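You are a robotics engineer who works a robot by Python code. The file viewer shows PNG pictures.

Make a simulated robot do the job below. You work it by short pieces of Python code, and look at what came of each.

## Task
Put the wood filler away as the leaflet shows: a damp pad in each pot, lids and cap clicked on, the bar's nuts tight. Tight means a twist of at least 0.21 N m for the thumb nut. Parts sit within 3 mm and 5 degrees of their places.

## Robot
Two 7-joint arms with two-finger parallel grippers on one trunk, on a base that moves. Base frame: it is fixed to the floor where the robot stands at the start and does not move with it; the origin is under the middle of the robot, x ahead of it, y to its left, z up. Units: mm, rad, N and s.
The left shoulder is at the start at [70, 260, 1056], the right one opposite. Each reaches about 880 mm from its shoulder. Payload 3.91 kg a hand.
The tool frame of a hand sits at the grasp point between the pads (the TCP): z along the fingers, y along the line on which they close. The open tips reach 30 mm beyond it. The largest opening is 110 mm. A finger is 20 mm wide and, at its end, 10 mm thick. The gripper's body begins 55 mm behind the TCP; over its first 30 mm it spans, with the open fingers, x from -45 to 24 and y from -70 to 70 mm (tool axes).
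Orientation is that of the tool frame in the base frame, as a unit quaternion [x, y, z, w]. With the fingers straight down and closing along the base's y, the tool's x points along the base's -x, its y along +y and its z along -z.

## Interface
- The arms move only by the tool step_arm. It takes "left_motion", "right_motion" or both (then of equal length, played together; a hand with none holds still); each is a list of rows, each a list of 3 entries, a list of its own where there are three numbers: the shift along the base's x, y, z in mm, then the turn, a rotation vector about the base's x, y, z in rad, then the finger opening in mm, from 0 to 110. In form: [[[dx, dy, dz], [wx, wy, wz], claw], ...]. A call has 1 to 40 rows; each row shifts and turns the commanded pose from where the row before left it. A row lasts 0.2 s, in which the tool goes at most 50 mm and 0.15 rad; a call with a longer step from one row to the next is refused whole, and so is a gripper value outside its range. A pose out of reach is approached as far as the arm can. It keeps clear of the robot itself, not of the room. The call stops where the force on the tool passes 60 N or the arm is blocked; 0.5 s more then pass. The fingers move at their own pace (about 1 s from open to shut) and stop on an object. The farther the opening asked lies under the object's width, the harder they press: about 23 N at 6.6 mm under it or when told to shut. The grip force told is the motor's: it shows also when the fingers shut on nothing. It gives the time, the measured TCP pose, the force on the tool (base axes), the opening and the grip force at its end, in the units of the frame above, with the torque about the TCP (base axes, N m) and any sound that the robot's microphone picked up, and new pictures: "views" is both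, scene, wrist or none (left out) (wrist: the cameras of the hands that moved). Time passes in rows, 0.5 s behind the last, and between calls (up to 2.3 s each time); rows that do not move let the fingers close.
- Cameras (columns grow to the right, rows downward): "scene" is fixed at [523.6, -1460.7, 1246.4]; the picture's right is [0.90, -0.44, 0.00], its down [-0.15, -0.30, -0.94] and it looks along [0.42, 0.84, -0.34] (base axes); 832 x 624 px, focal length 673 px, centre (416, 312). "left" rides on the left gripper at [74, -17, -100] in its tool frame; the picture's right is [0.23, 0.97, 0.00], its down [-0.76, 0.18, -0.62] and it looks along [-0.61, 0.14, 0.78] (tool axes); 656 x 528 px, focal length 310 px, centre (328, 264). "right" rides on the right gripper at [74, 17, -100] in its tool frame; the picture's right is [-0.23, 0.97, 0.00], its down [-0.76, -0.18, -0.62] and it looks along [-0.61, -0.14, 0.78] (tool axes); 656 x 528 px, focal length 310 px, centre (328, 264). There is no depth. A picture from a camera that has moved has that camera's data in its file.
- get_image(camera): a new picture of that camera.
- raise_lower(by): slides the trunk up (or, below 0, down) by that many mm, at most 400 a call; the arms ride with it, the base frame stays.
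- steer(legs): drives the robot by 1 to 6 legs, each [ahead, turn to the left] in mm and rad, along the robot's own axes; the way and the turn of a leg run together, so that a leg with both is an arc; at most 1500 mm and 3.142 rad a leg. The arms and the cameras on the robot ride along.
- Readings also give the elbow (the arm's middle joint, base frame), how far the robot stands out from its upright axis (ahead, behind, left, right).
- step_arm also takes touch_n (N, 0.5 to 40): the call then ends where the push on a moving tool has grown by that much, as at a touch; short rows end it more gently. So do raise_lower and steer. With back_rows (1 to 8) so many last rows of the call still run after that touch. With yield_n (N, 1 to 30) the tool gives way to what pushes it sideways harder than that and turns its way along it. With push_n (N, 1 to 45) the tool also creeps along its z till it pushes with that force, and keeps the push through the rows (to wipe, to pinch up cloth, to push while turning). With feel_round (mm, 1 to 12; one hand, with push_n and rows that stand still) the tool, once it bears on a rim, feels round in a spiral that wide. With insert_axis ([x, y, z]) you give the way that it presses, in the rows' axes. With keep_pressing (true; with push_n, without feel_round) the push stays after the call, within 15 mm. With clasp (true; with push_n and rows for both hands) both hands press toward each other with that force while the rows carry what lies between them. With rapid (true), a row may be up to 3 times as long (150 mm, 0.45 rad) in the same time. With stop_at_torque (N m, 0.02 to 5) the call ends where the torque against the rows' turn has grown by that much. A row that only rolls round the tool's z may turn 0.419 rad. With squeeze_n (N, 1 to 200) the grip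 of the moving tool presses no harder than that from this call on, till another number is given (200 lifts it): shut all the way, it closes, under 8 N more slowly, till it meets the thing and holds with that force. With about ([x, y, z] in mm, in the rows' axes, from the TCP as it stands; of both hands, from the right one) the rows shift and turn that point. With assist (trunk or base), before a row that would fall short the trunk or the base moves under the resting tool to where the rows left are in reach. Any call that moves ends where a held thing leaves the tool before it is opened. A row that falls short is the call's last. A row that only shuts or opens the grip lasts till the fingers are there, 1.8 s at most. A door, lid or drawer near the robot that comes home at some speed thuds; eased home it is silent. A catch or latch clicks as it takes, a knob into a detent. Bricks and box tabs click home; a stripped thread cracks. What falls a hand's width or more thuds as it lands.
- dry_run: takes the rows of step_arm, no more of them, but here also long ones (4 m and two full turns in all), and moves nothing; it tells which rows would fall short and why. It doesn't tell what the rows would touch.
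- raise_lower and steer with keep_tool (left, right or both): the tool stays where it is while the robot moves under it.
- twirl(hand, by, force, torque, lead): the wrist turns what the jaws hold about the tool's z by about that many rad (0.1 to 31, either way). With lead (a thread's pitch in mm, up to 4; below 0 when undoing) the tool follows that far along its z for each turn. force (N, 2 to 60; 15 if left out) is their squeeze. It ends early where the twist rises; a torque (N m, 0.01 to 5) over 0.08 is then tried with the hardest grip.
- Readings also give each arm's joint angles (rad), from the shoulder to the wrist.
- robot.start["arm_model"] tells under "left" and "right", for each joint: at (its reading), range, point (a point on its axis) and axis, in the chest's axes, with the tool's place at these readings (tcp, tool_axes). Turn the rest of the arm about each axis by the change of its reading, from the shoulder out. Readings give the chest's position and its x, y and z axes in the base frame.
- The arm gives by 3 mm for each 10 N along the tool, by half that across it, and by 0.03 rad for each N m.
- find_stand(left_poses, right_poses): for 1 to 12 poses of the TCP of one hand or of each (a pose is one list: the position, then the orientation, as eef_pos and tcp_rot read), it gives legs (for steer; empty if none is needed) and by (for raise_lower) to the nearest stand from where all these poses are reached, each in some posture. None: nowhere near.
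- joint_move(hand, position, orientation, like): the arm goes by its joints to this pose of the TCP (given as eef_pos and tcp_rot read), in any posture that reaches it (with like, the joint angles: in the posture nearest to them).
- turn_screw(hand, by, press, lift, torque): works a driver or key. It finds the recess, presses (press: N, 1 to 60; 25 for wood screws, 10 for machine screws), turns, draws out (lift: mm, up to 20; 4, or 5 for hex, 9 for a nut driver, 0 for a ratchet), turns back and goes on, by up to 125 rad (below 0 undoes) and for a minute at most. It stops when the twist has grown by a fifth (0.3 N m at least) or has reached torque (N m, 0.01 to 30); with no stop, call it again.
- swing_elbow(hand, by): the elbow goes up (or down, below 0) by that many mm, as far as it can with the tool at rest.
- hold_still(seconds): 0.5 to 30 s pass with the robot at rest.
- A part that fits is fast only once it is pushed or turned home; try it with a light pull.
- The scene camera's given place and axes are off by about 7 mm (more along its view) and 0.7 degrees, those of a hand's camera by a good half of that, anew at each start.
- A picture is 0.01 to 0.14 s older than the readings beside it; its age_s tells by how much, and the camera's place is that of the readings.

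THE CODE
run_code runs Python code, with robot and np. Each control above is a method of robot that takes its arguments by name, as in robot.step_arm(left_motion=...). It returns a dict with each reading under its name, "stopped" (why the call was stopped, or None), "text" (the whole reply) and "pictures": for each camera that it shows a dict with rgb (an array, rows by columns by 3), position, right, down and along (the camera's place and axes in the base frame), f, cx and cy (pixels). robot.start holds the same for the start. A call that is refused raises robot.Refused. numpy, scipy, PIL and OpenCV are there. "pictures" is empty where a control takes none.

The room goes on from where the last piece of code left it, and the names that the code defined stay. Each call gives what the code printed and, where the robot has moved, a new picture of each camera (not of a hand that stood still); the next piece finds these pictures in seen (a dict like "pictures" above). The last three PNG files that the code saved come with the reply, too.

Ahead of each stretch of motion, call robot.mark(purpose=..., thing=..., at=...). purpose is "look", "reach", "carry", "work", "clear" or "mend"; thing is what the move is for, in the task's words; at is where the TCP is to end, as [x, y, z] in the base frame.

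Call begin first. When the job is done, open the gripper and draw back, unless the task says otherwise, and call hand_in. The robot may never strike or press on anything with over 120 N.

Request:
begin()

```text
The code runs in /workdir/runs/start0.
t: 0.0
left_eef_pos: [525.5, 45.2, 1131.4]
left_tcp_rot: [-0.001, 1.0, 0.0, 0.001]
left_wrist_force: [-0.3, 0.1, 0.3]
left_moment: [-0.02, -0.02, 0.0]
left_grip_width: 110.1
left_finger_force: 0.1
left_joint angles: [2.672, -0.152, -2.56, 1.365, -0.475, 1.271, -3.011]
left_elbow: [260.6, 187.4, 1377.1]
right_eef_pos: [463.9, -431.9, 1047.6]
right_tcp_rot: [0.0, 1.0, 0.0, 0.0]
right_wrist_force: [0.5, -0.4, 0.4]
right_moment: [0.01, 0.0, -0.01]
right_grip_width: 109.8
right_finger_force: 0.0
right_joint angles: [-0.368, 2.519, 0.372, 1.785, -1.136, 0.791, 2.337]
right_elbow: [208.4, -471.0, 1339.8]
trunk travel left (down, up): [-566.0, 374.0]
robot x, y, heading: [-0.2, -2.0, 0.001]
stands out: [571.0, 284.0, 325.0, 553.0]
chest position: [-0.4, -0.1, 1056.0]
chest axes: [[1.0, 0.0, -0.0002], [0.0, 1.0, 0.0002], [0.0002, -0.0002, 1.0]]
at 0 s; pictures: scene, right, left
```

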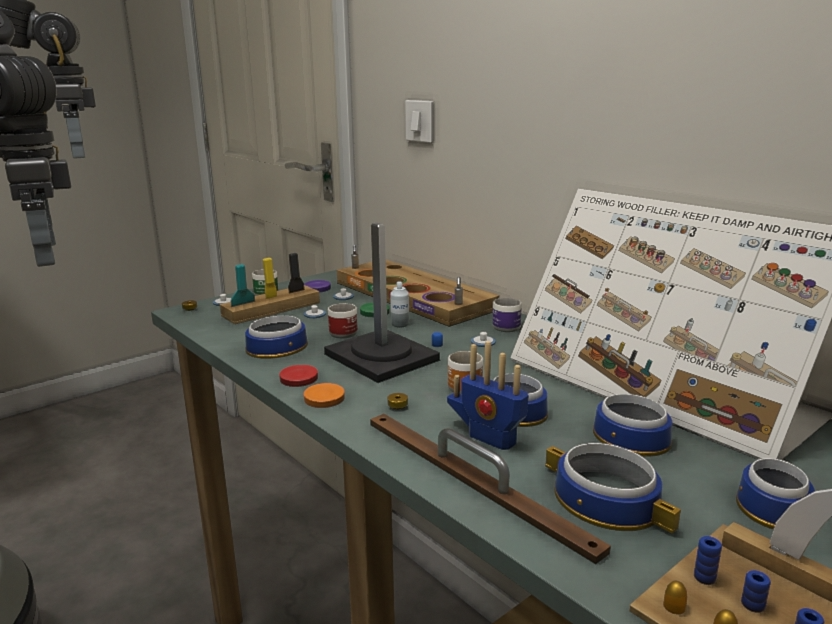

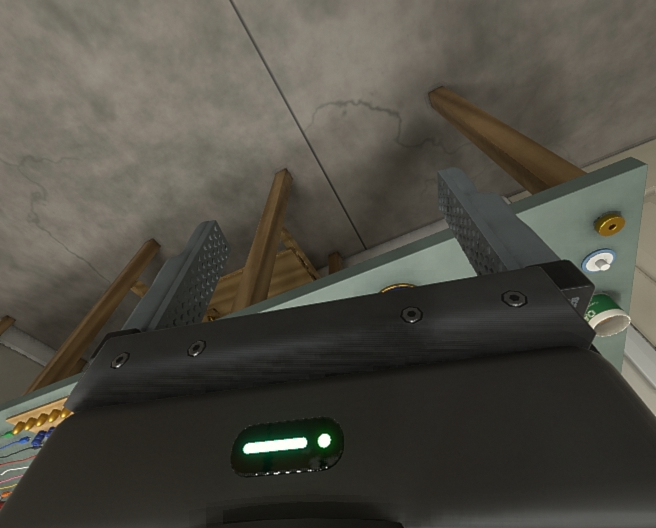

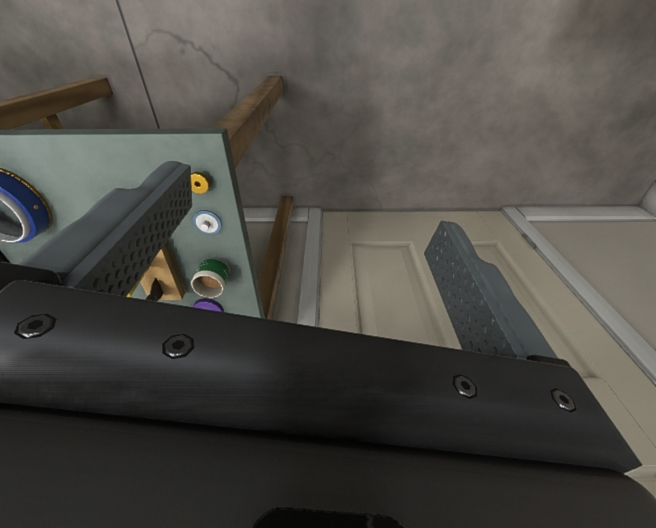

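```python
from PIL import Image
import json
print(robot.start.keys())
for k,v in robot.start['pictures'].items():
    print(k,{a:(b if a!='rgb' else b.shape) for a,b in v.items()})
print(robot.start['arm_model'])
im=Image.fromarray(robot.start['pictures']['scene']['rgb'])
im.crop((500,175,832,475)).resize((1328,1200),Image.LANCZOS).save('leaf.png')
im.crop((140,200,540,430)).resize((1600,920),Image.LANCZOS).save('tab.png')
```

```text
dict_keys(['stopped', 'text', 't', 'left_eef_pos', 'left_tcp_rot', 'left_wrist_force', 'left_moment', 'left_grip_width', 'left_finger_force', 'left_joint angles', 'left_elbow', 'right_eef_pos', 'right_tcp_rot', 'right_wrist_force', 'right_moment', 'right_grip_width', 'right_finger_force', 'right_joint angles', 'right_elbow', 'trunk travel left (down, up)', 'robot x, y, heading', 'stands out', 'chest position', 'chest axes', 'pictures', 'arm_model'])
scene {'position': array([  523.6, -1460.7,  1246.4]), 'right': array([ 0.8966, -0.4429,  0.    ]), 'down': array([-0.1497, -0.3031, -0.9411]), 'along': array([ 0.4168,  0.8438, -0.338 ]), 'f': 673.2, 'cx': 416.0, 'cy': 312.0, 'age_s': 0.051, 'rgb': (624, 832, 3)}
right {'position': array([ 389.6, -413.8, 1147.8]), 'right': array([2.280e-01, 9.737e-01, 5.000e-04]), 'down': array([ 0.7622, -0.1788,  0.6222]), 'along': array([ 0.6059, -0.1415, -0.7828]), 'f': 310.3, 'cx': 328.0, 'cy': 264.0, 'age_s': 0.048, 'rgb': (528, 656, 3)}
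left {'position': array([ 452.3,   27.7, 1231.2]), 'right': array([-0.2294,  0.9733, -0.001 ]), 'down': array([0.7613, 0.1802, 0.6229]), 'along': array([ 0.6064,  0.1421, -0.7824]), 'f': 310.3, 'cx': 328.0, 'cy': 264.0, 'age_s': 0.044, 'rgb': (528, 656, 3)}
{'left': {'at': [2.6728, -0.15219, -2.56005, 1.36537, -0.47543, 1.27112, -3.00999], 'range': [[-1.15192, 2.96706], [-0.40143, 2.56563], [-2.56563, 2.56563], [0.03491, 2.51327], [-1.46608, 1.46608], [-2.00713, 2.00713], [-3.00197, 3.00197]], 'point': [[69.8, 188.0, 0.0], [69.8, 260.3, 0.0], [120.5, 243.2, 100.1], [260.7, 186.2, 319.7], [451.8, 54.5, 288.5], [525.3, 45.0, 265.6], [525.3, 45.0, 210.6]], 'axis': [[0.0, -1.0, 0.0002], [-0.8922, 0.0001, 0.4517], [-0.4465, 0.1514, -0.8819], [0.5473, 0.8259, -0.1353], [-0.2927, 0.0375, -0.9555], [0.1277, 0.9918, -0.0002], [-0.0001, 0.0003, 1.0]], 'slides': [False, False, False, False, False, False, False], 'tcp': [525.3, 45.0, 75.6], 'tool_axes': [[-1.0, -0.0036, -0.0001], [-0.0036, 1.0, -0.0003], [0.0001, -0.0003, -1.0]]}, 'right': {'at': [-0.36774, 2.51921, 0.37245, 1.786, -1.13691, 0.79133, 2.33734], 'range': [[-1.15192, 2.96706], [-0.40143, 2.56563], [-2.56563, 2.56563], [0.03491, 2.51327], [-1.46608, 1.46608], [-2.00713, 2.00713], [-3.00197, 3.00197]], 'point': [[69.8, -187.6, 0.1], [69.8, -260.0, 0.1], [103.0, -326.1, 86.2], [209.6, -471.3, 282.8], [424.6, -391.1, 236.3], [462.9, -430.9, 181.8], [462.9, -430.9, 126.8]], 'axis': [[0.0, -1.0, 0.0002], [-0.9332, 0.0001, 0.3594], [0.292, -0.5828, 0.7583], [-0.1444, 0.7569, 0.6374], [0.4871, -0.5063, 0.7116], [0.7208, 0.6932, -0.0002], [0.0001, -0.0005, -1.0]], 'slides': [False, False, False, False, False, False, False], 'tcp': [462.9, -431.0, -8.2], 'tool_axes': [[-1.0, 0.0007, -0.0002], [0.0007, 1.0, -0.0005], [0.0001, -0.0005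, -1.0]]}}
at 0 s; pictures: leaf.png, tab.png
```

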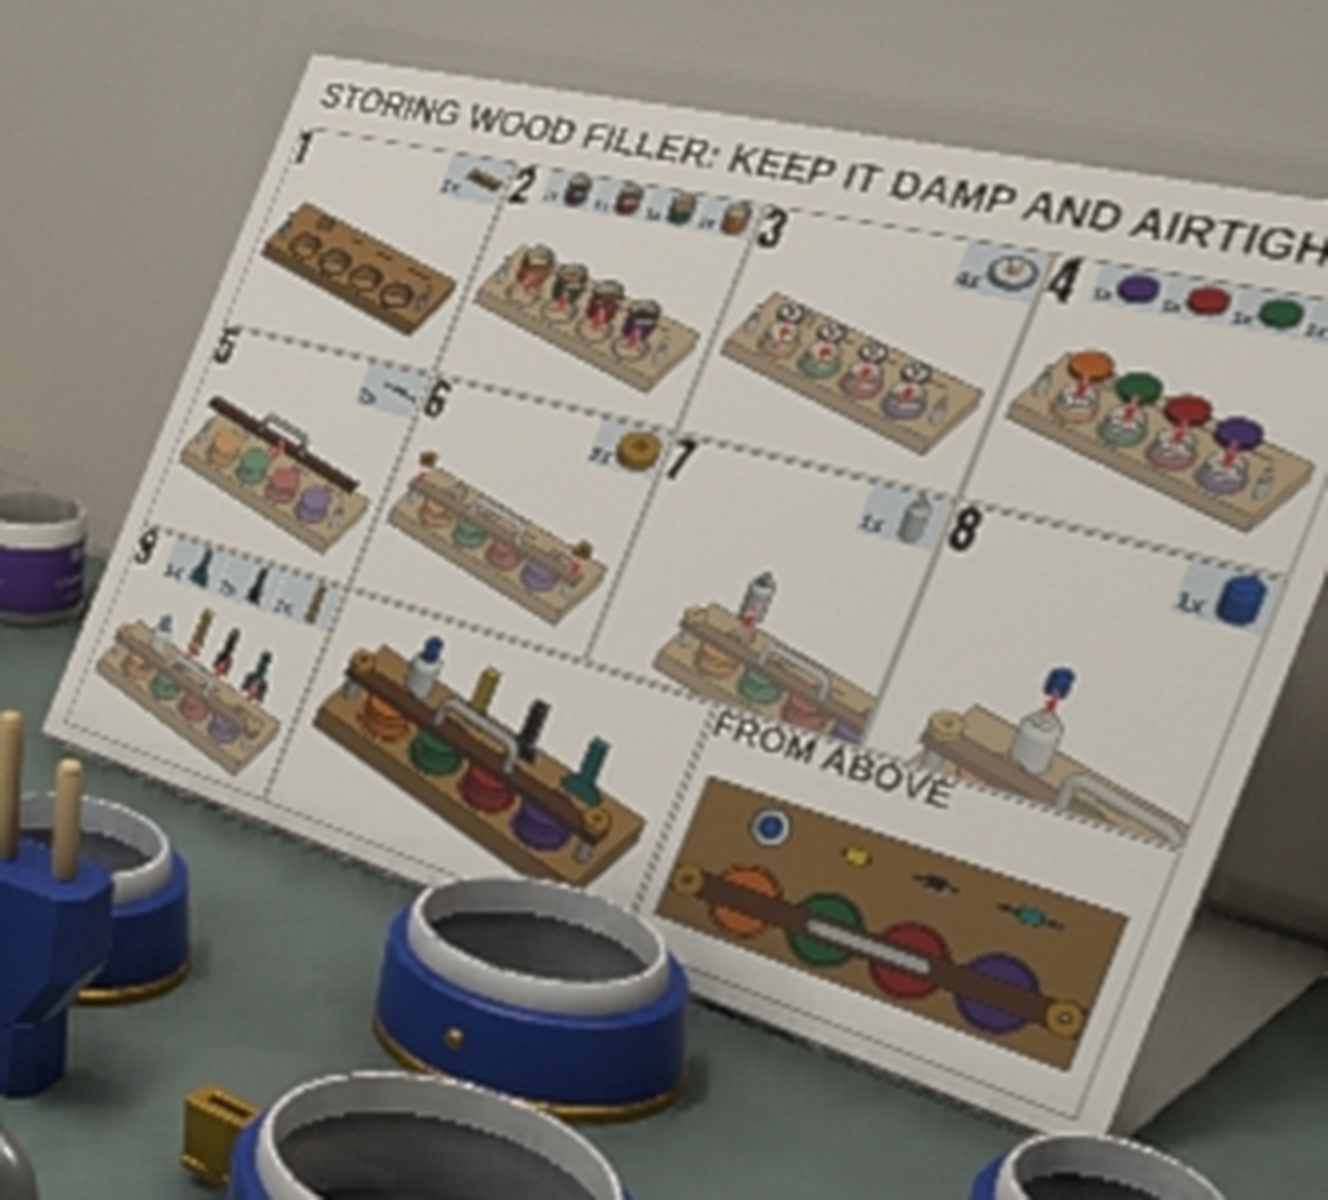

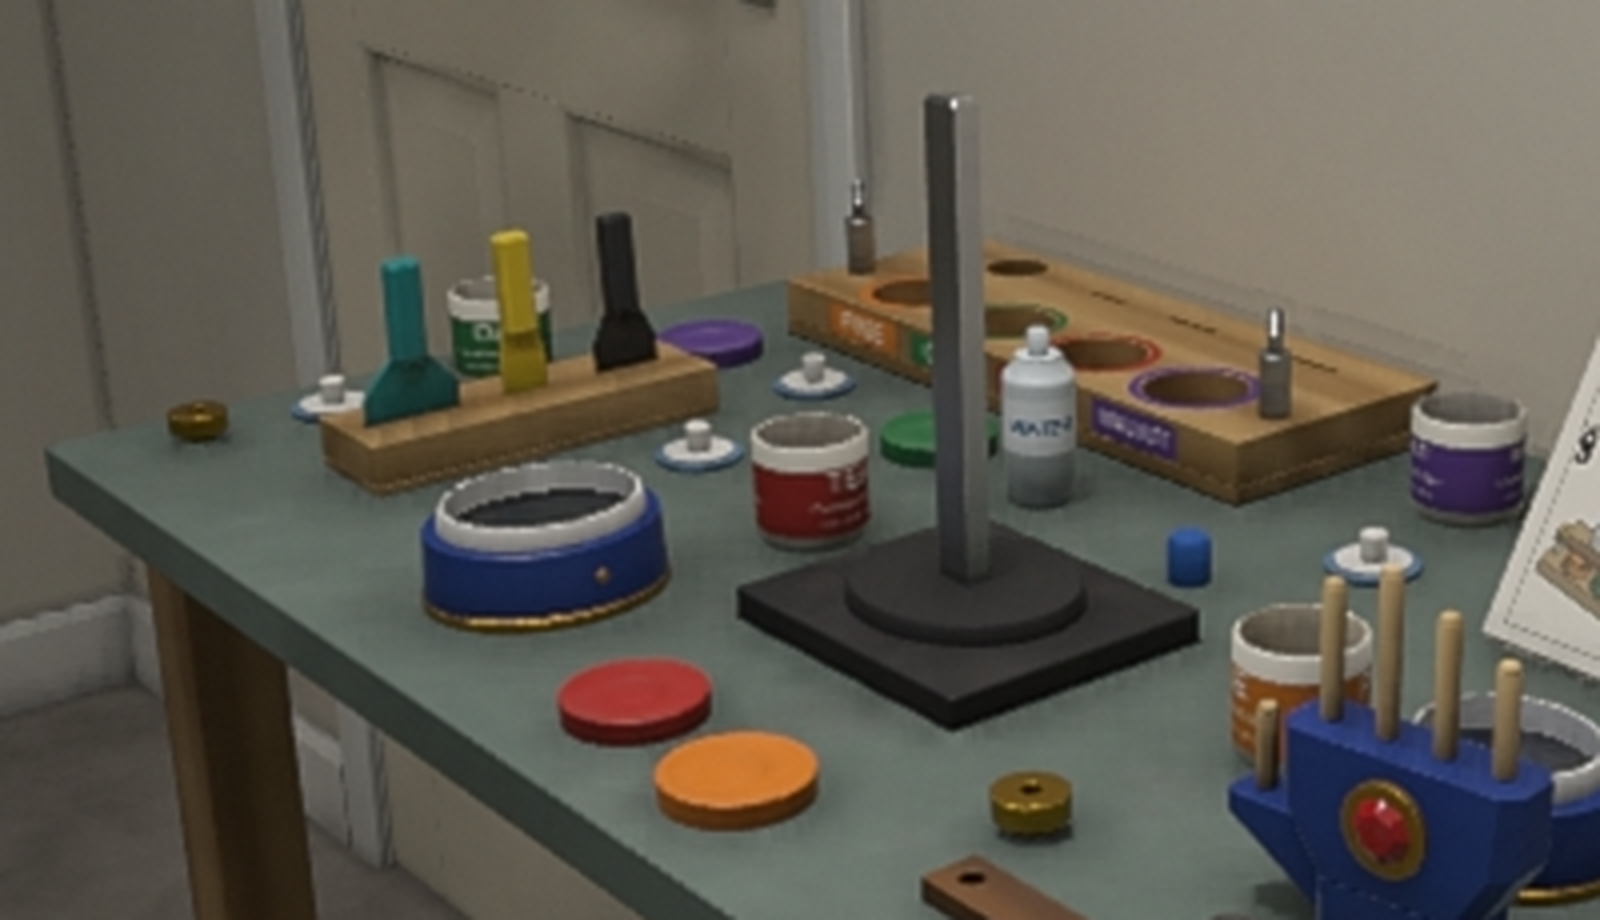

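```python
import cv2
from scipy.spatial.transform import Rotation as R
def grab(cam,n=1):
    acc=[]
    for i in range(n):
        r=robot.get_image(camera=cam)
        p=r['pictures'][cam]
        acc.append(p['rgb'].astype(float))
    p=dict(p); p['rgb']=np.clip(np.mean(acc,0)+.5,0,255).astype(np.uint8); p['avg']=np.mean(acc,0)
    return p
def ray(p,u,v):
    d=np.array(p['along'])+np.array(p['right'])*(u-p['cx'])/p['f']+np.array(p['down'])*(v-p['cy'])/p['f']
    return np.array(p['position'],float),d/np.linalg.norm(d)
def onz(p,u,v,z):
    o,d=ray(p,u,v); return o+d*(z-o[2])/d[2]
def proj(p,X):
    d=np.asarray(X,float)-np.array(p['position'])
    z=d@np.array(p['along'])
    return np.stack([p['cx']+p['f']*(d@np.array(p['right']))/z,p['cy']+p['f']*(d@np.array(p['down']))/z],-1)
def tri(obs):
    A=np.zeros((3,3));b=np.zeros(3)
    for p,u,v in obs:
        o,d=ray(p,u,v);M=np.eye(3)-np.outer(d,d);A+=M;b+=M@o
    X=np.linalg.solve(A,b)
    return X,[np.round(proj(p,X)-[u,v],1) for p,u,v in obs]
def crop(p,box,s,name):
    im=Image.fromarray(p['rgb'] if isinstance(p,dict) else p).crop(box)
    im=im.resize((im.width*s,im.height*s),Image.BICUBIC); im.save(name)
S0=grab('scene',6);L0=grab('left',3);R0=grab('right',3)
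print(tri([(S0,189.5,303),(L0,199,183),(R0,609,224)]))
print(tri([(S0,223,296),(L0,208,223),(R0,600,262)]))
print(tri([(S0,152,313),(L0,226,133),(R0,645,165)]))
src=np.float32([[578,189],[900,229],[779,460],[511.5,358]])
M=cv2.getPerspectiveTransform(src,np.float32([[0,0],[1700,0],[1700,1150],[0,1150]]))
Image.fromarray(cv2.warpPerspective(S0['rgb'],M,(1700,1150),flags=cv2.INTER_CUBIC)).save('leaf.png')
crop(L0,(0,110,300,330),5,'l.png')
crop(R0,(450,130,656,350),5,'r.png')
```

```text
(array([ 678.81643515, -110.3160494 ,  804.63471498]), [array([-1.8,  0.6]), array([ 1.3, -0.2]), array([-1.4,  3.4])])
(array([746.98164017, -99.17573249, 803.57464023]), [array([-1.8,  1.8]), array([0.5, 0.3]), array([0.5, 3.4])])
(array([608.9230328 , -79.85230923, 785.86647175]), [array([-1.6,  0. ]), array([0.4, 2.3]), array([-1.6, -0. ])])
at 0 s; pictures: leaf.png, l.png, r.png
```

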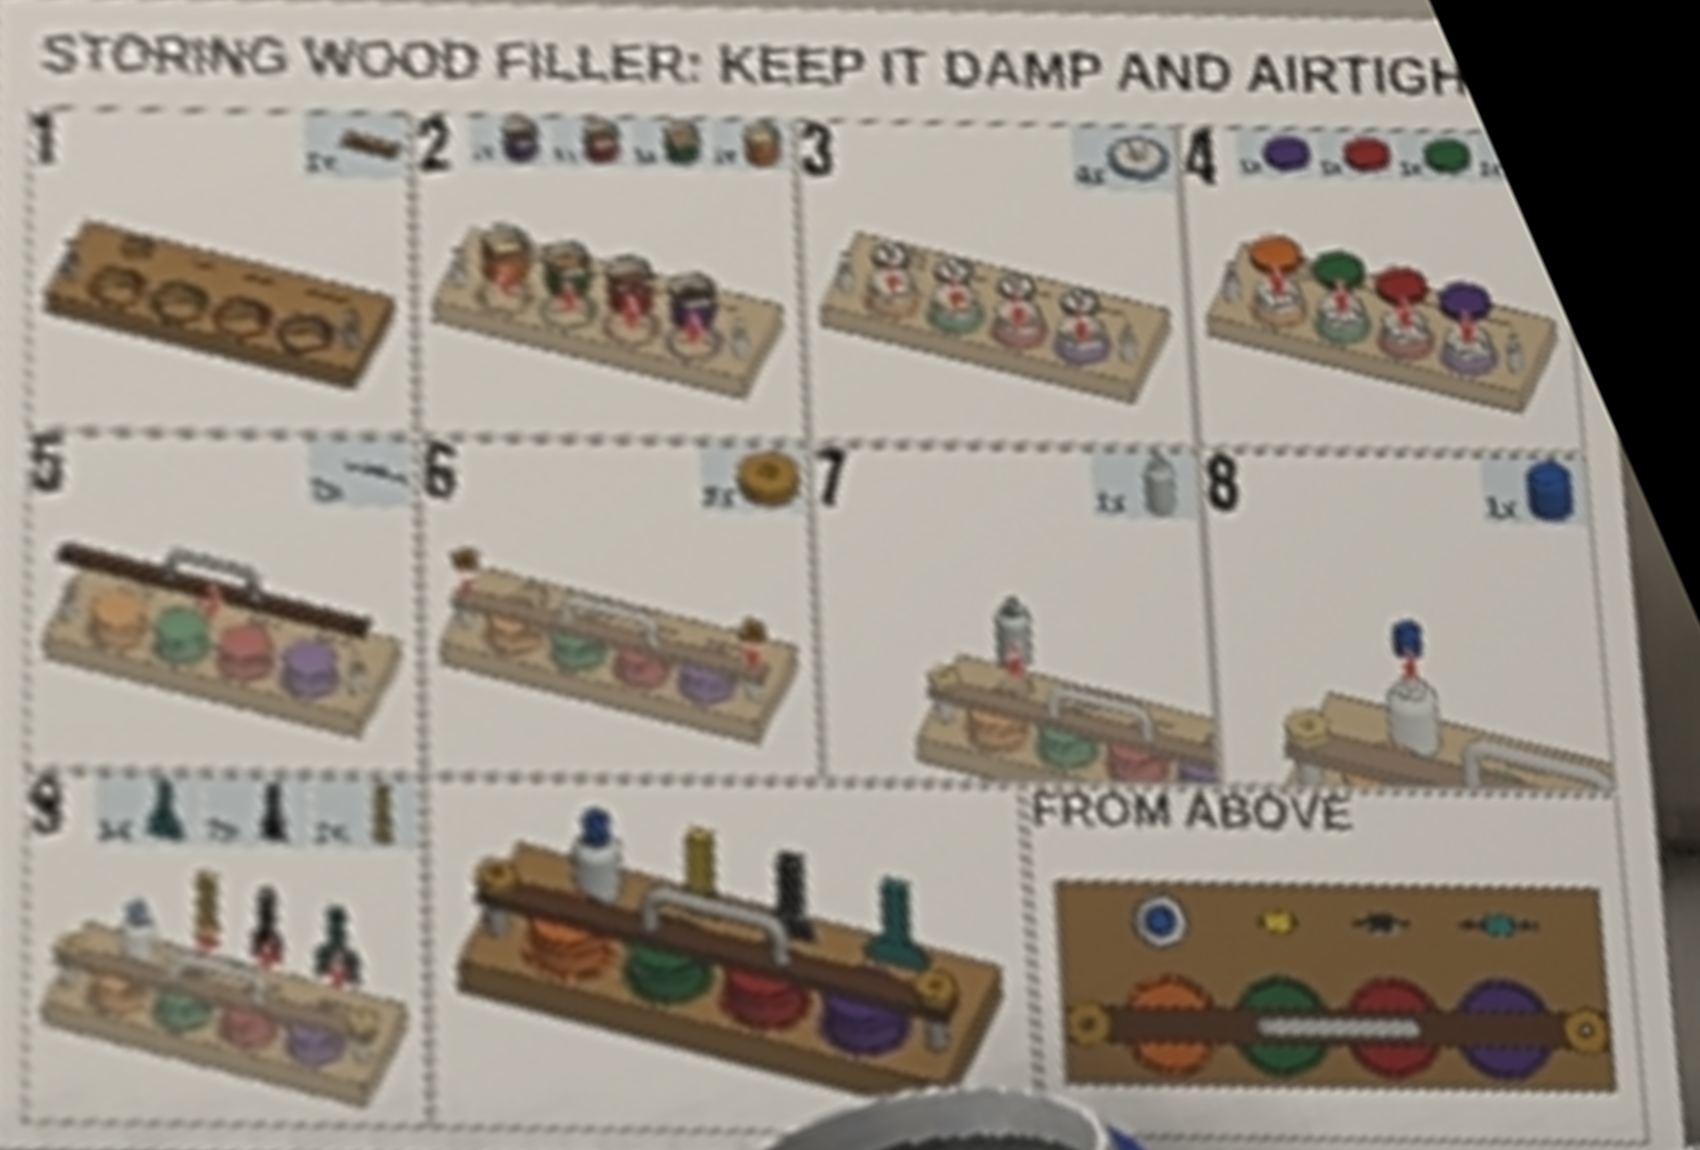

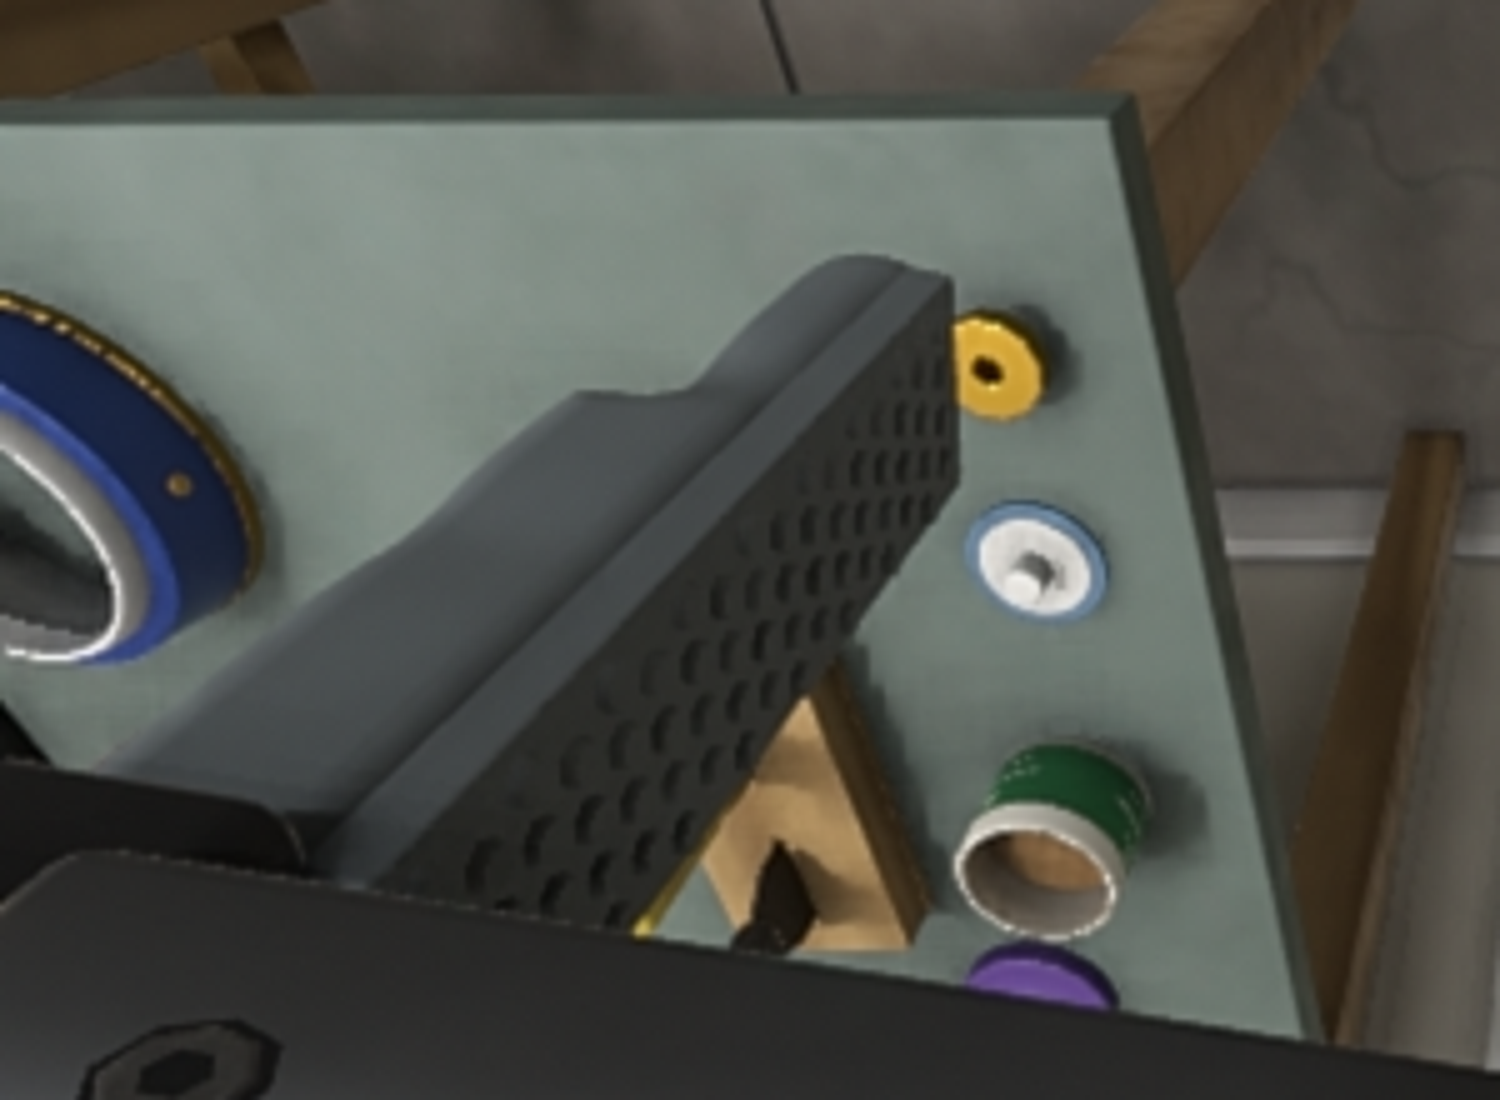

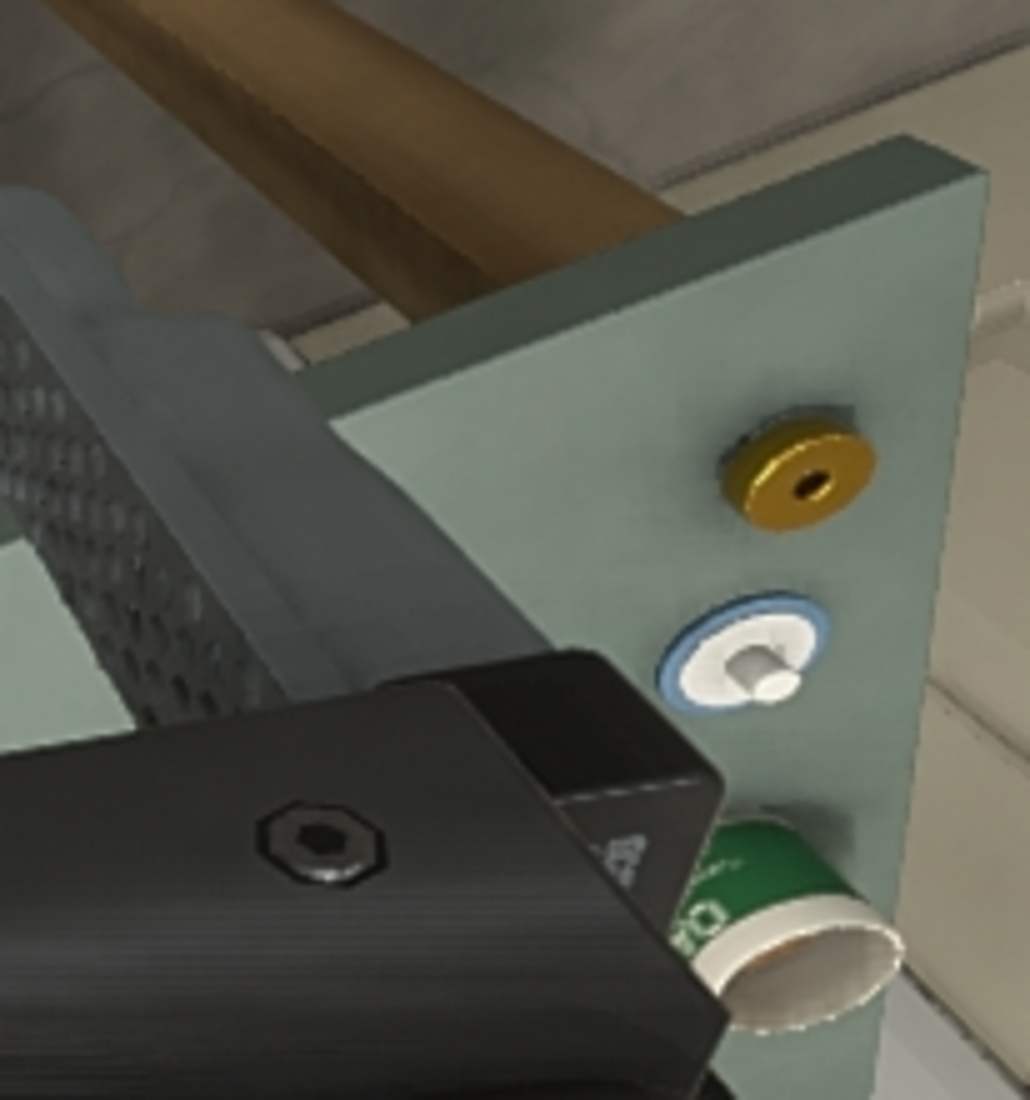

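```python
ZT=787
def t(u,v): return (140+u/4-.5+.5,200+v/4)
pts={'nutA':(*t(197,412),14),'nutB':(*t(1030,790),14),'pad1':(*t(332,382),18),'pad2':(*t(697,425),18),'pad3':(*t(813,357),18),'pad4':(*t(1374,533),18),
'potG':(*t(498,290),48),'potR':(*t(810,430),48),'potP':(*t(1468,408),48),'potO':(*t(1301,628),48),
'lidP':(*t(712,335),10),'lidG':(*t(938,432),10),'lidR':(*t(635,692),10),'lidO':(*t(737,770),10),
'bottle':(*t(1040,495),0),'cap':(*t(1189,577),0),'postbase':(*t(965,575),25),
'rackFL':(*t(790,332),0),'rackFR':(*t(1238,503),0),'rackFLtop':(*t(790,283),30),'rackFRtop':(*t(1240,445),30),'rackBRtop':(*t(1437,385),30),'rackBLtop':(*t(990,243),30),
'studL':(*t(860,270),30),'studR':(*t(1275,413),30),'hO':(*t(918,292),30),'hG':(*t(1005,320),30),'hR':(*t(1098,352),30),'hP':(*t(1195,387),30),'hB':(*t(1018,267),30),
's1':(*t(1112,297),30),'s2':(*t(1195,325),30),'s3':(*t(1300,362),30),
'teal':(*t(412,412),25),'yellow':(*t(524,388),25),'black':(*t(626,364),25),
'barL':(383,419.5,8),'barR':(593,544,8),'tabfront':(620,624,0),'tabcorner':(152,313,0),'leafBL':(511.5,358,0),'leafBR':(779,460,0),'ring':(276,345,0),'hand':(492,438,0)}
P={k:onz(S0,v[0],v[1],ZT+v[2]) for k,v in pts.items()}
for k,v in P.items(): print(k,np.round(v))
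def topview(p,z,x0,x1,y0,y1,s):
    xs=np.arange(x1,x0,-1/s); ys=np.arange(y1,y0,-1/s)
    X,Y=np.meshgrid(xs,ys,indexing='ij')
    uv=proj(p,np.stack([X,Y,np.full_like(X,z)],-1)).astype(np.float32)
    return cv2.remap(p['rgb'],uv[...,0]-.5,uv[...,1]-.5,cv2.INTER_CUBIC)
tv=topview(S0,ZT,550,1400,-1200,100,1.2)
for k,v in P.items():
    c=(int((100-v[1])*1.2),int((1400-v[0])*1.2))
    cv2.circle(tv,c,3,(255,255,0),-1);cv2.putText(tv,k,c,0,0.45,(255,255,255),1)
Image.fromarray(tv).save('tv.png')
crop(S0,(330,230,540,360),7,'a.png')
crop(S0,(360,330,700,580),4,'b.png')
```

```text
nutA [683. -96. 801.]
nutB [ 887. -665.  801.]
pad1 [753. -90. 805.]
pad2 [ 902. -239.  805.]
pad3 [ 992. -161.  805.]
pad4 [1126. -513.  805.]
potG [849. -62. 835.]
potR [ 920. -352.  835.]
potP [1210. -460.  835.]
potO [1008. -649.  835.]
lidP [964. -74. 797.]
lidG [1014. -281.  797.]
lidR [ 786. -512.  797.]
lidO [ 800. -595.  797.]
bottle [1033. -360.  787.]
cap [1049. -483.  787.]
postbase [ 936. -492.  812.]
rackFL [1016.  -58.  787.]
rackFR [1113. -412.  787.]
rackFLtop [1016.  -61.  817.]
rackFRtop [1113. -413.  817.]
rackBRtop [1245. -379.  817.]
rackBLtop [1153.  -33.  817.]
studL [1061.  -53.  817.]
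studR [1151. -380.  817.]
hO [1074. -110.  817.]
hG [1096. -180.  817.]
hR [1116. -254.  817.]
hP [1134. -328.  817.]
hB [1146.  -88.  817.]
s1 [1168. -167.  817.]
s2 [1184. -234.  817.]
s3 [1202. -316.  817.]
teal [ 775. -177.  812.]
yellow [ 835. -165.  812.]
black [ 893. -149.  812.]
barL [ 846. -705.  795.]
barR [  933. -1036.   795.]
tabfront [  891. -1123.   787.]
tabcorner [612. -84. 787.]
leafBL [1133. -593.  787.]
leafBR [ 1255. -1007.   787.]
ring [ 790. -359.  787.]
hand [ 961. -802.  787.]
at 0 s; pictures: tv.png, a.png, b.png
```

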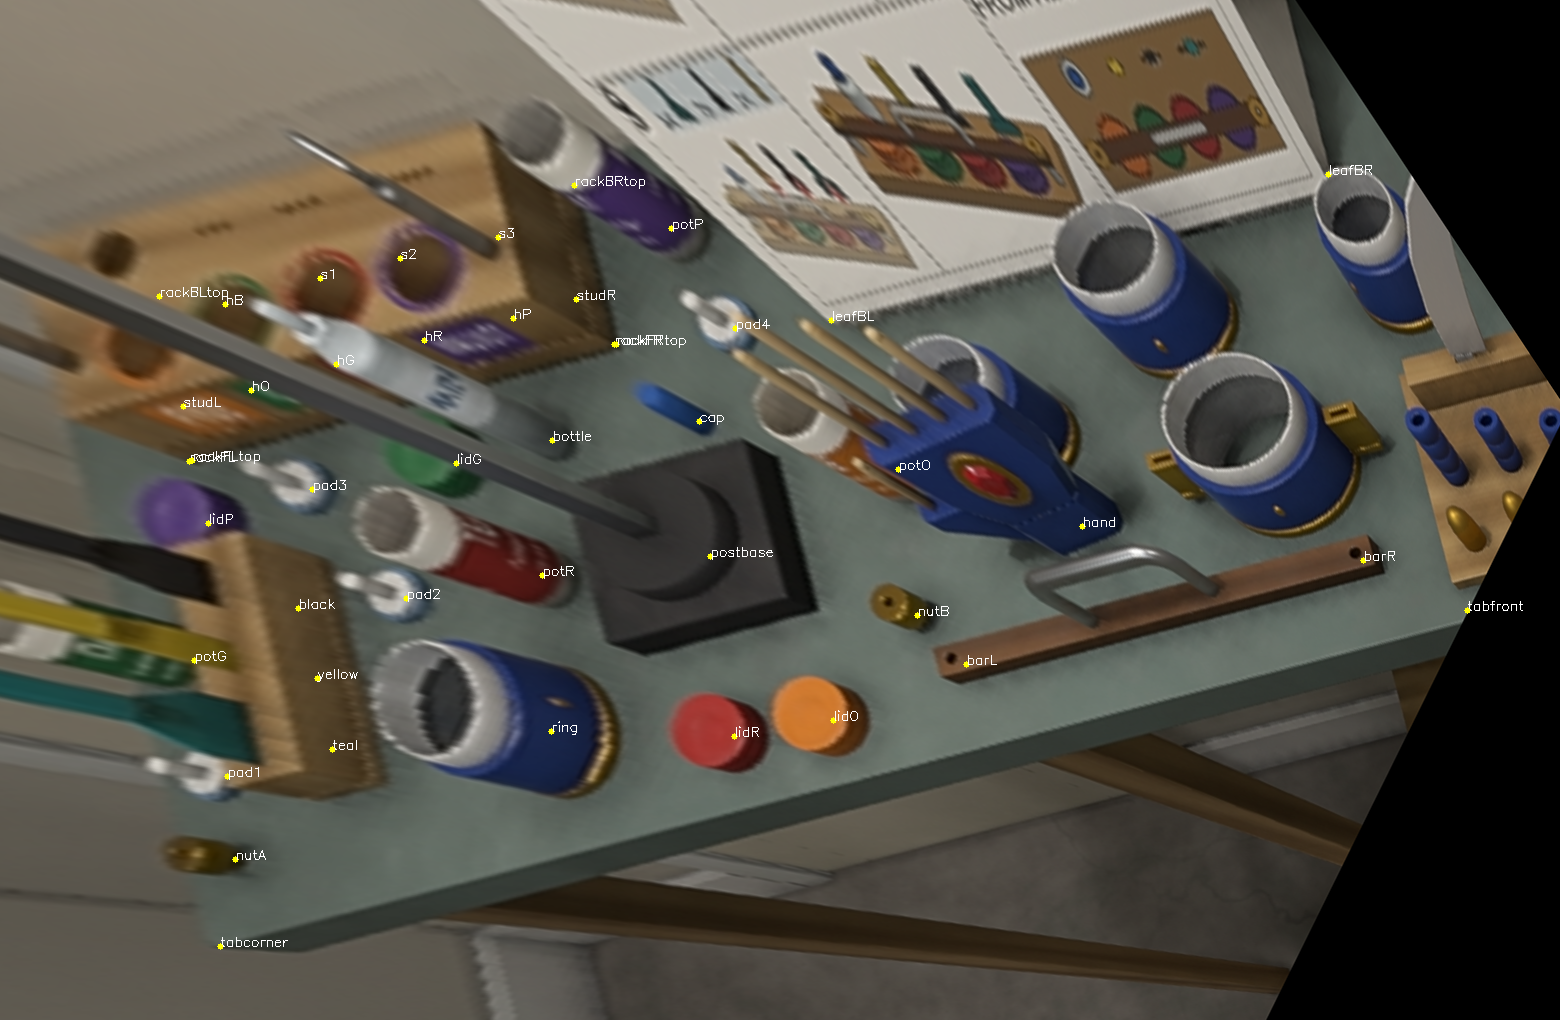

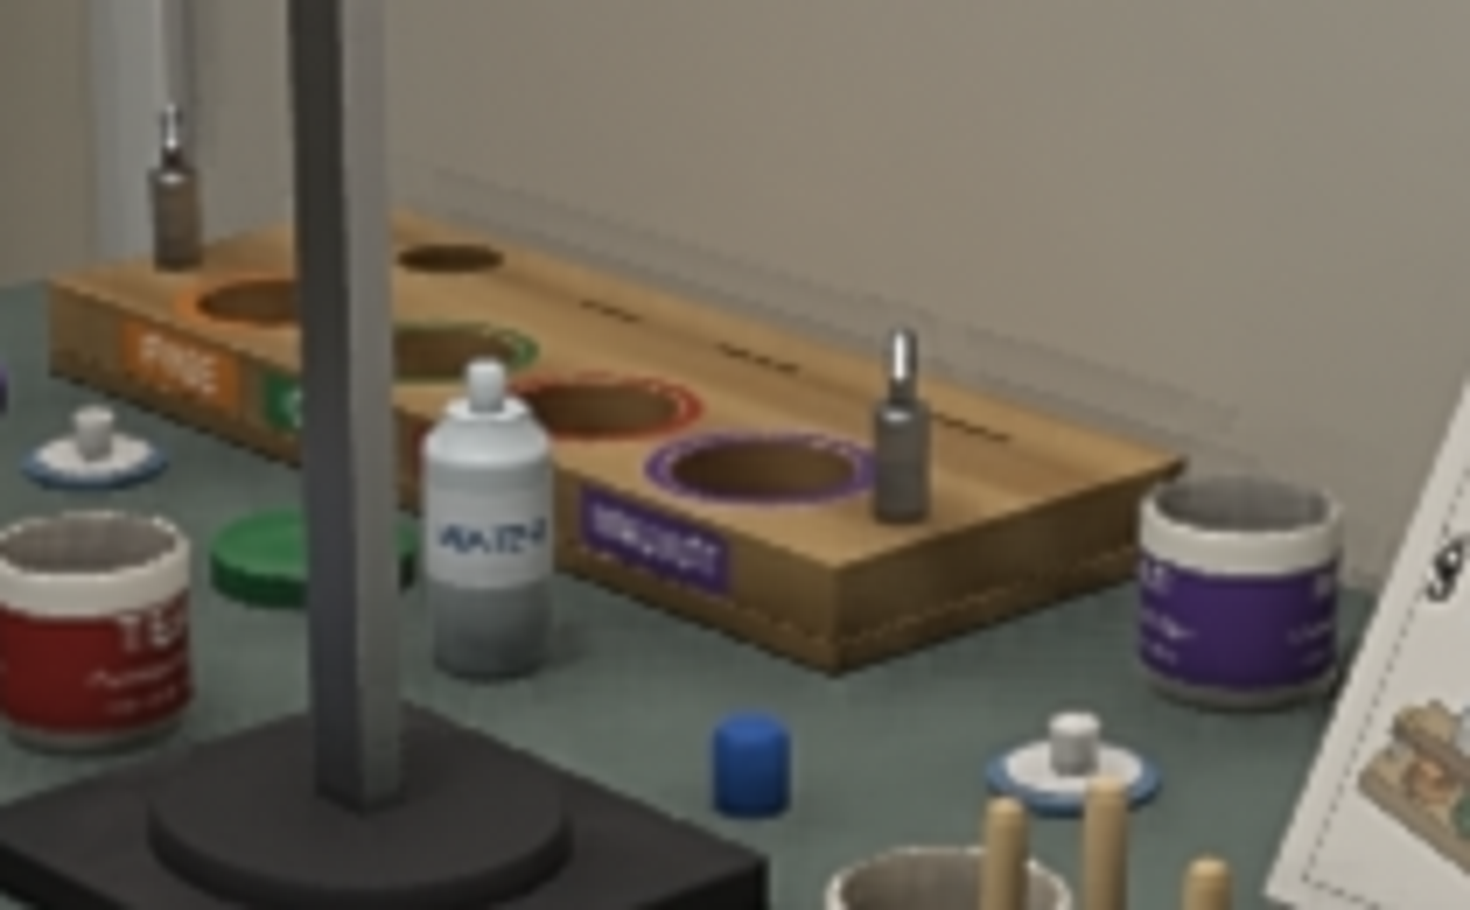

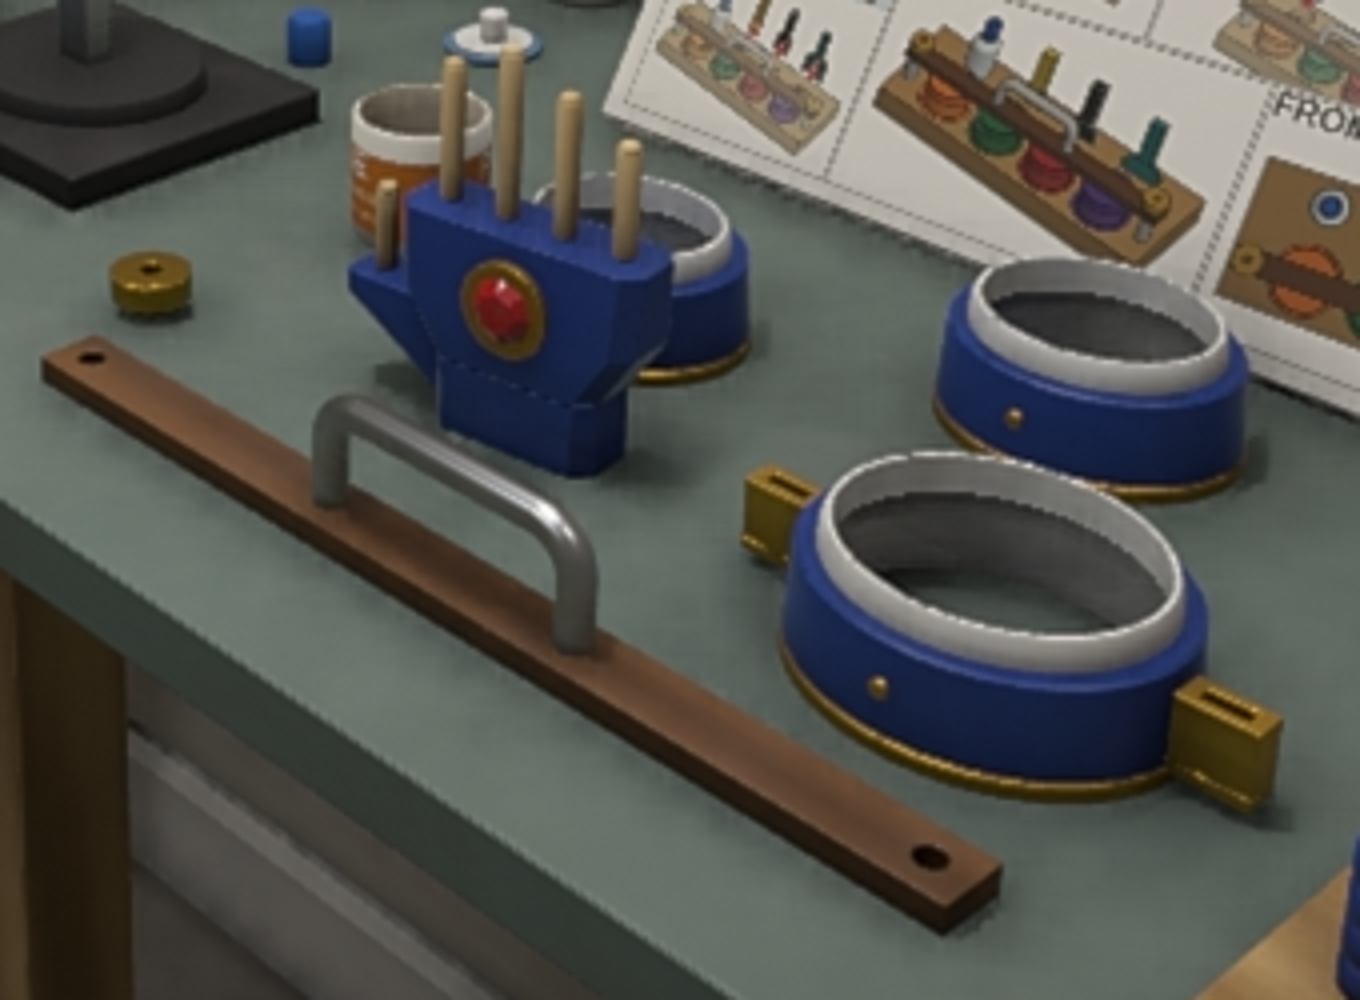

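```python
TH=np.radians(14.6); O=np.array([612,-84.]); A=np.array([np.cos(TH),np.sin(TH)]); B=np.array([-np.sin(TH),np.cos(TH)])
def dl(X): X=np.asarray(X,float); return np.round([ (X[:2]-O)@A,(X[:2]-O)@B]+list(X[2:]),1)
def W(d,l,z): return np.array([*(O+A*d+B*l),z])
for k,v in P.items(): print(k,dl(v),end='; ')
print()
print('back edge',dl(onz(S0,523.6,314.3,ZT)),dl(onz(S0,334,271,ZT)))
for uv in [(435,93),(283,175),(152,243),(8,320),(322,272),(335,258),(365,250),(30,352)]: print('R floor',uv,dl(onz(R0,*uv,0)))
for uv in [(277,78),(105,82),(288,199),(260,208),(560,207),(400,212)]: print('L floor',uv,dl(onz(L0,*uv,0)))
def height(p,u,v,XY):
    o,d=ray(p,u,v); s=((np.array(XY[:2])-o[:2])@d[:2])/(d[:2]@d[:2]); return o+s*d
print('post top',dl(height(S0,378,225,P['postbase'])))
for k,uv in {'teal':(240.5,265),'yellow':(267.5,258),'black':(293.5,254),'bottle':(399.5,282),'studR':(459,277),'cap':(437.3,333)}.items(): print(k,dl(height(S0,*uv,P[k])))
print('hand top',dl(height(S0,488,342,P['hand'])))
o,d=ray(S0,578,189); s=((O+B*(-624)-o[:2])@B)/(d[:2]@B); print('leaf top',dl(o+s*d))
crop(S0,(0,0,130,290),4,'a.png')
crop(R0,(0,60,480,420),3,'b.png')
crop(S0,(0,330,640,624),2,'c.png')
```

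```text
nutA [ 66.1 -29.7 801. ]; nutB [ 119.6 -631.4  801. ]; pad1 [134.7 -41.  805. ]; pad2 [ 241.2 -222.9  805. ]; pad3 [ 348.5 -169.9  805. ]; pad4 [ 389.5 -544.4  805. ]; potG [235.  -38.7 835. ]; potR [ 230.9 -336.8  835. ]; potP [ 483.5 -514.1  835. ]; potO [ 241.2 -646.5  835. ]; lidP [343.2 -79.2 797. ]; lidG [ 339.1 -291.5  797. ]; lidR [  60.4 -458.1  797. ]; lidO [  52.7 -541.8  797. ]; bottle [ 337.6 -373.4  787. ]; cap [ 322.1 -496.2  787. ]; postbase [ 211.1 -477.   812. ]; rackFL [397.4 -76.2 787. ]; rackFR [ 402.2 -443.6  787. ]; rackFLtop [396.8 -79.2 817. ]; rackFRtop [ 401.5 -445.   817. ]; rackBRtop [ 538.7 -445.   817. ]; rackBLtop [536.1 -86.9 817. ]; studL [442.7 -83.5 817. ]; studR [ 446.5 -422.5  817. ]; hO [ 440.9 -141.3  817. ]; hG [ 444.1 -215.2  817. ]; hR [ 445.  -291.6  817. ]; hP [ 444.2 -367.4  817. ]; hB [ 515.8 -138.4  817. ]; s1 [ 516.9 -220.2  817. ]; s2 [ 516.  -289.6  817. ]; s3 [ 513.  -372.9  817. ]; teal [ 134.4 -131.1  812. ]; yellow [ 195.2 -134.1  812. ]; black [ 255.3 -133.8  812. ]; barL [  70.  -660.3  795. ]; barR [   70.8 -1002.4   795. ]; tabfront [    8.1 -1075.8   787. ]; tabcorner [-5.00e-01  1.00e-01  7.87e+02]; leafBL [ 376.1 -623.5  787. ]; leafBR [  389.5 -1055.1   787. ]; ring [ 103.2 -311.2  787. ]; hand [ 157.1 -783.   787. ]; 
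back edge [ 558.5 -494.1  787. ] [447.   10.5 787. ]
R floor (435, 93) [ 37.9 -42.1   0. ]
R floor (283, 175) [  41.3 -637.1    0. ]
R floor (152, 243) [   34.7 -1329.7     0. ]
R floor (8, 320) [   35.2 -2432.      0. ]
R floor (322, 272) [ 539.2 -736.4    0. ]
R floor (335, 258) [ 492.7 -642.4    0. ]
R floor (365, 250) [ 515.6 -500.5    0. ]
R floor (30, 352) [  268.1 -2614.1     0. ]
L floor (277, 78) [ 33.4 -31.9   0. ]
L floor (105, 82) [  31.5 -628.3    0. ]
L floor (288, 199) [488.4 -41.2   0. ]
L floor (260, 208) [ 529.2 -169.9    0. ]
L floor (560, 207) [ 554.6 1157.     0. ]
L floor (400, 212) [563.4 453.1   0. ]
post top [ 209.8 -476.  1015.5]
teal [ 136.1 -131.9  890. ]
yellow [ 194.3 -133.6  894. ]
black [ 254.1 -133.1  891.8]
bottle [ 337.4 -373.2  871.1]
studR [ 446.  -422.1  870.6]
cap [ 322.  -496.1  808.5]
hand top [ 150.2 -775.5  924.1]
leaf top [ 524.9 -624.  1056.8]
at 0 s; pictures: a.png, b.png, c.png
```

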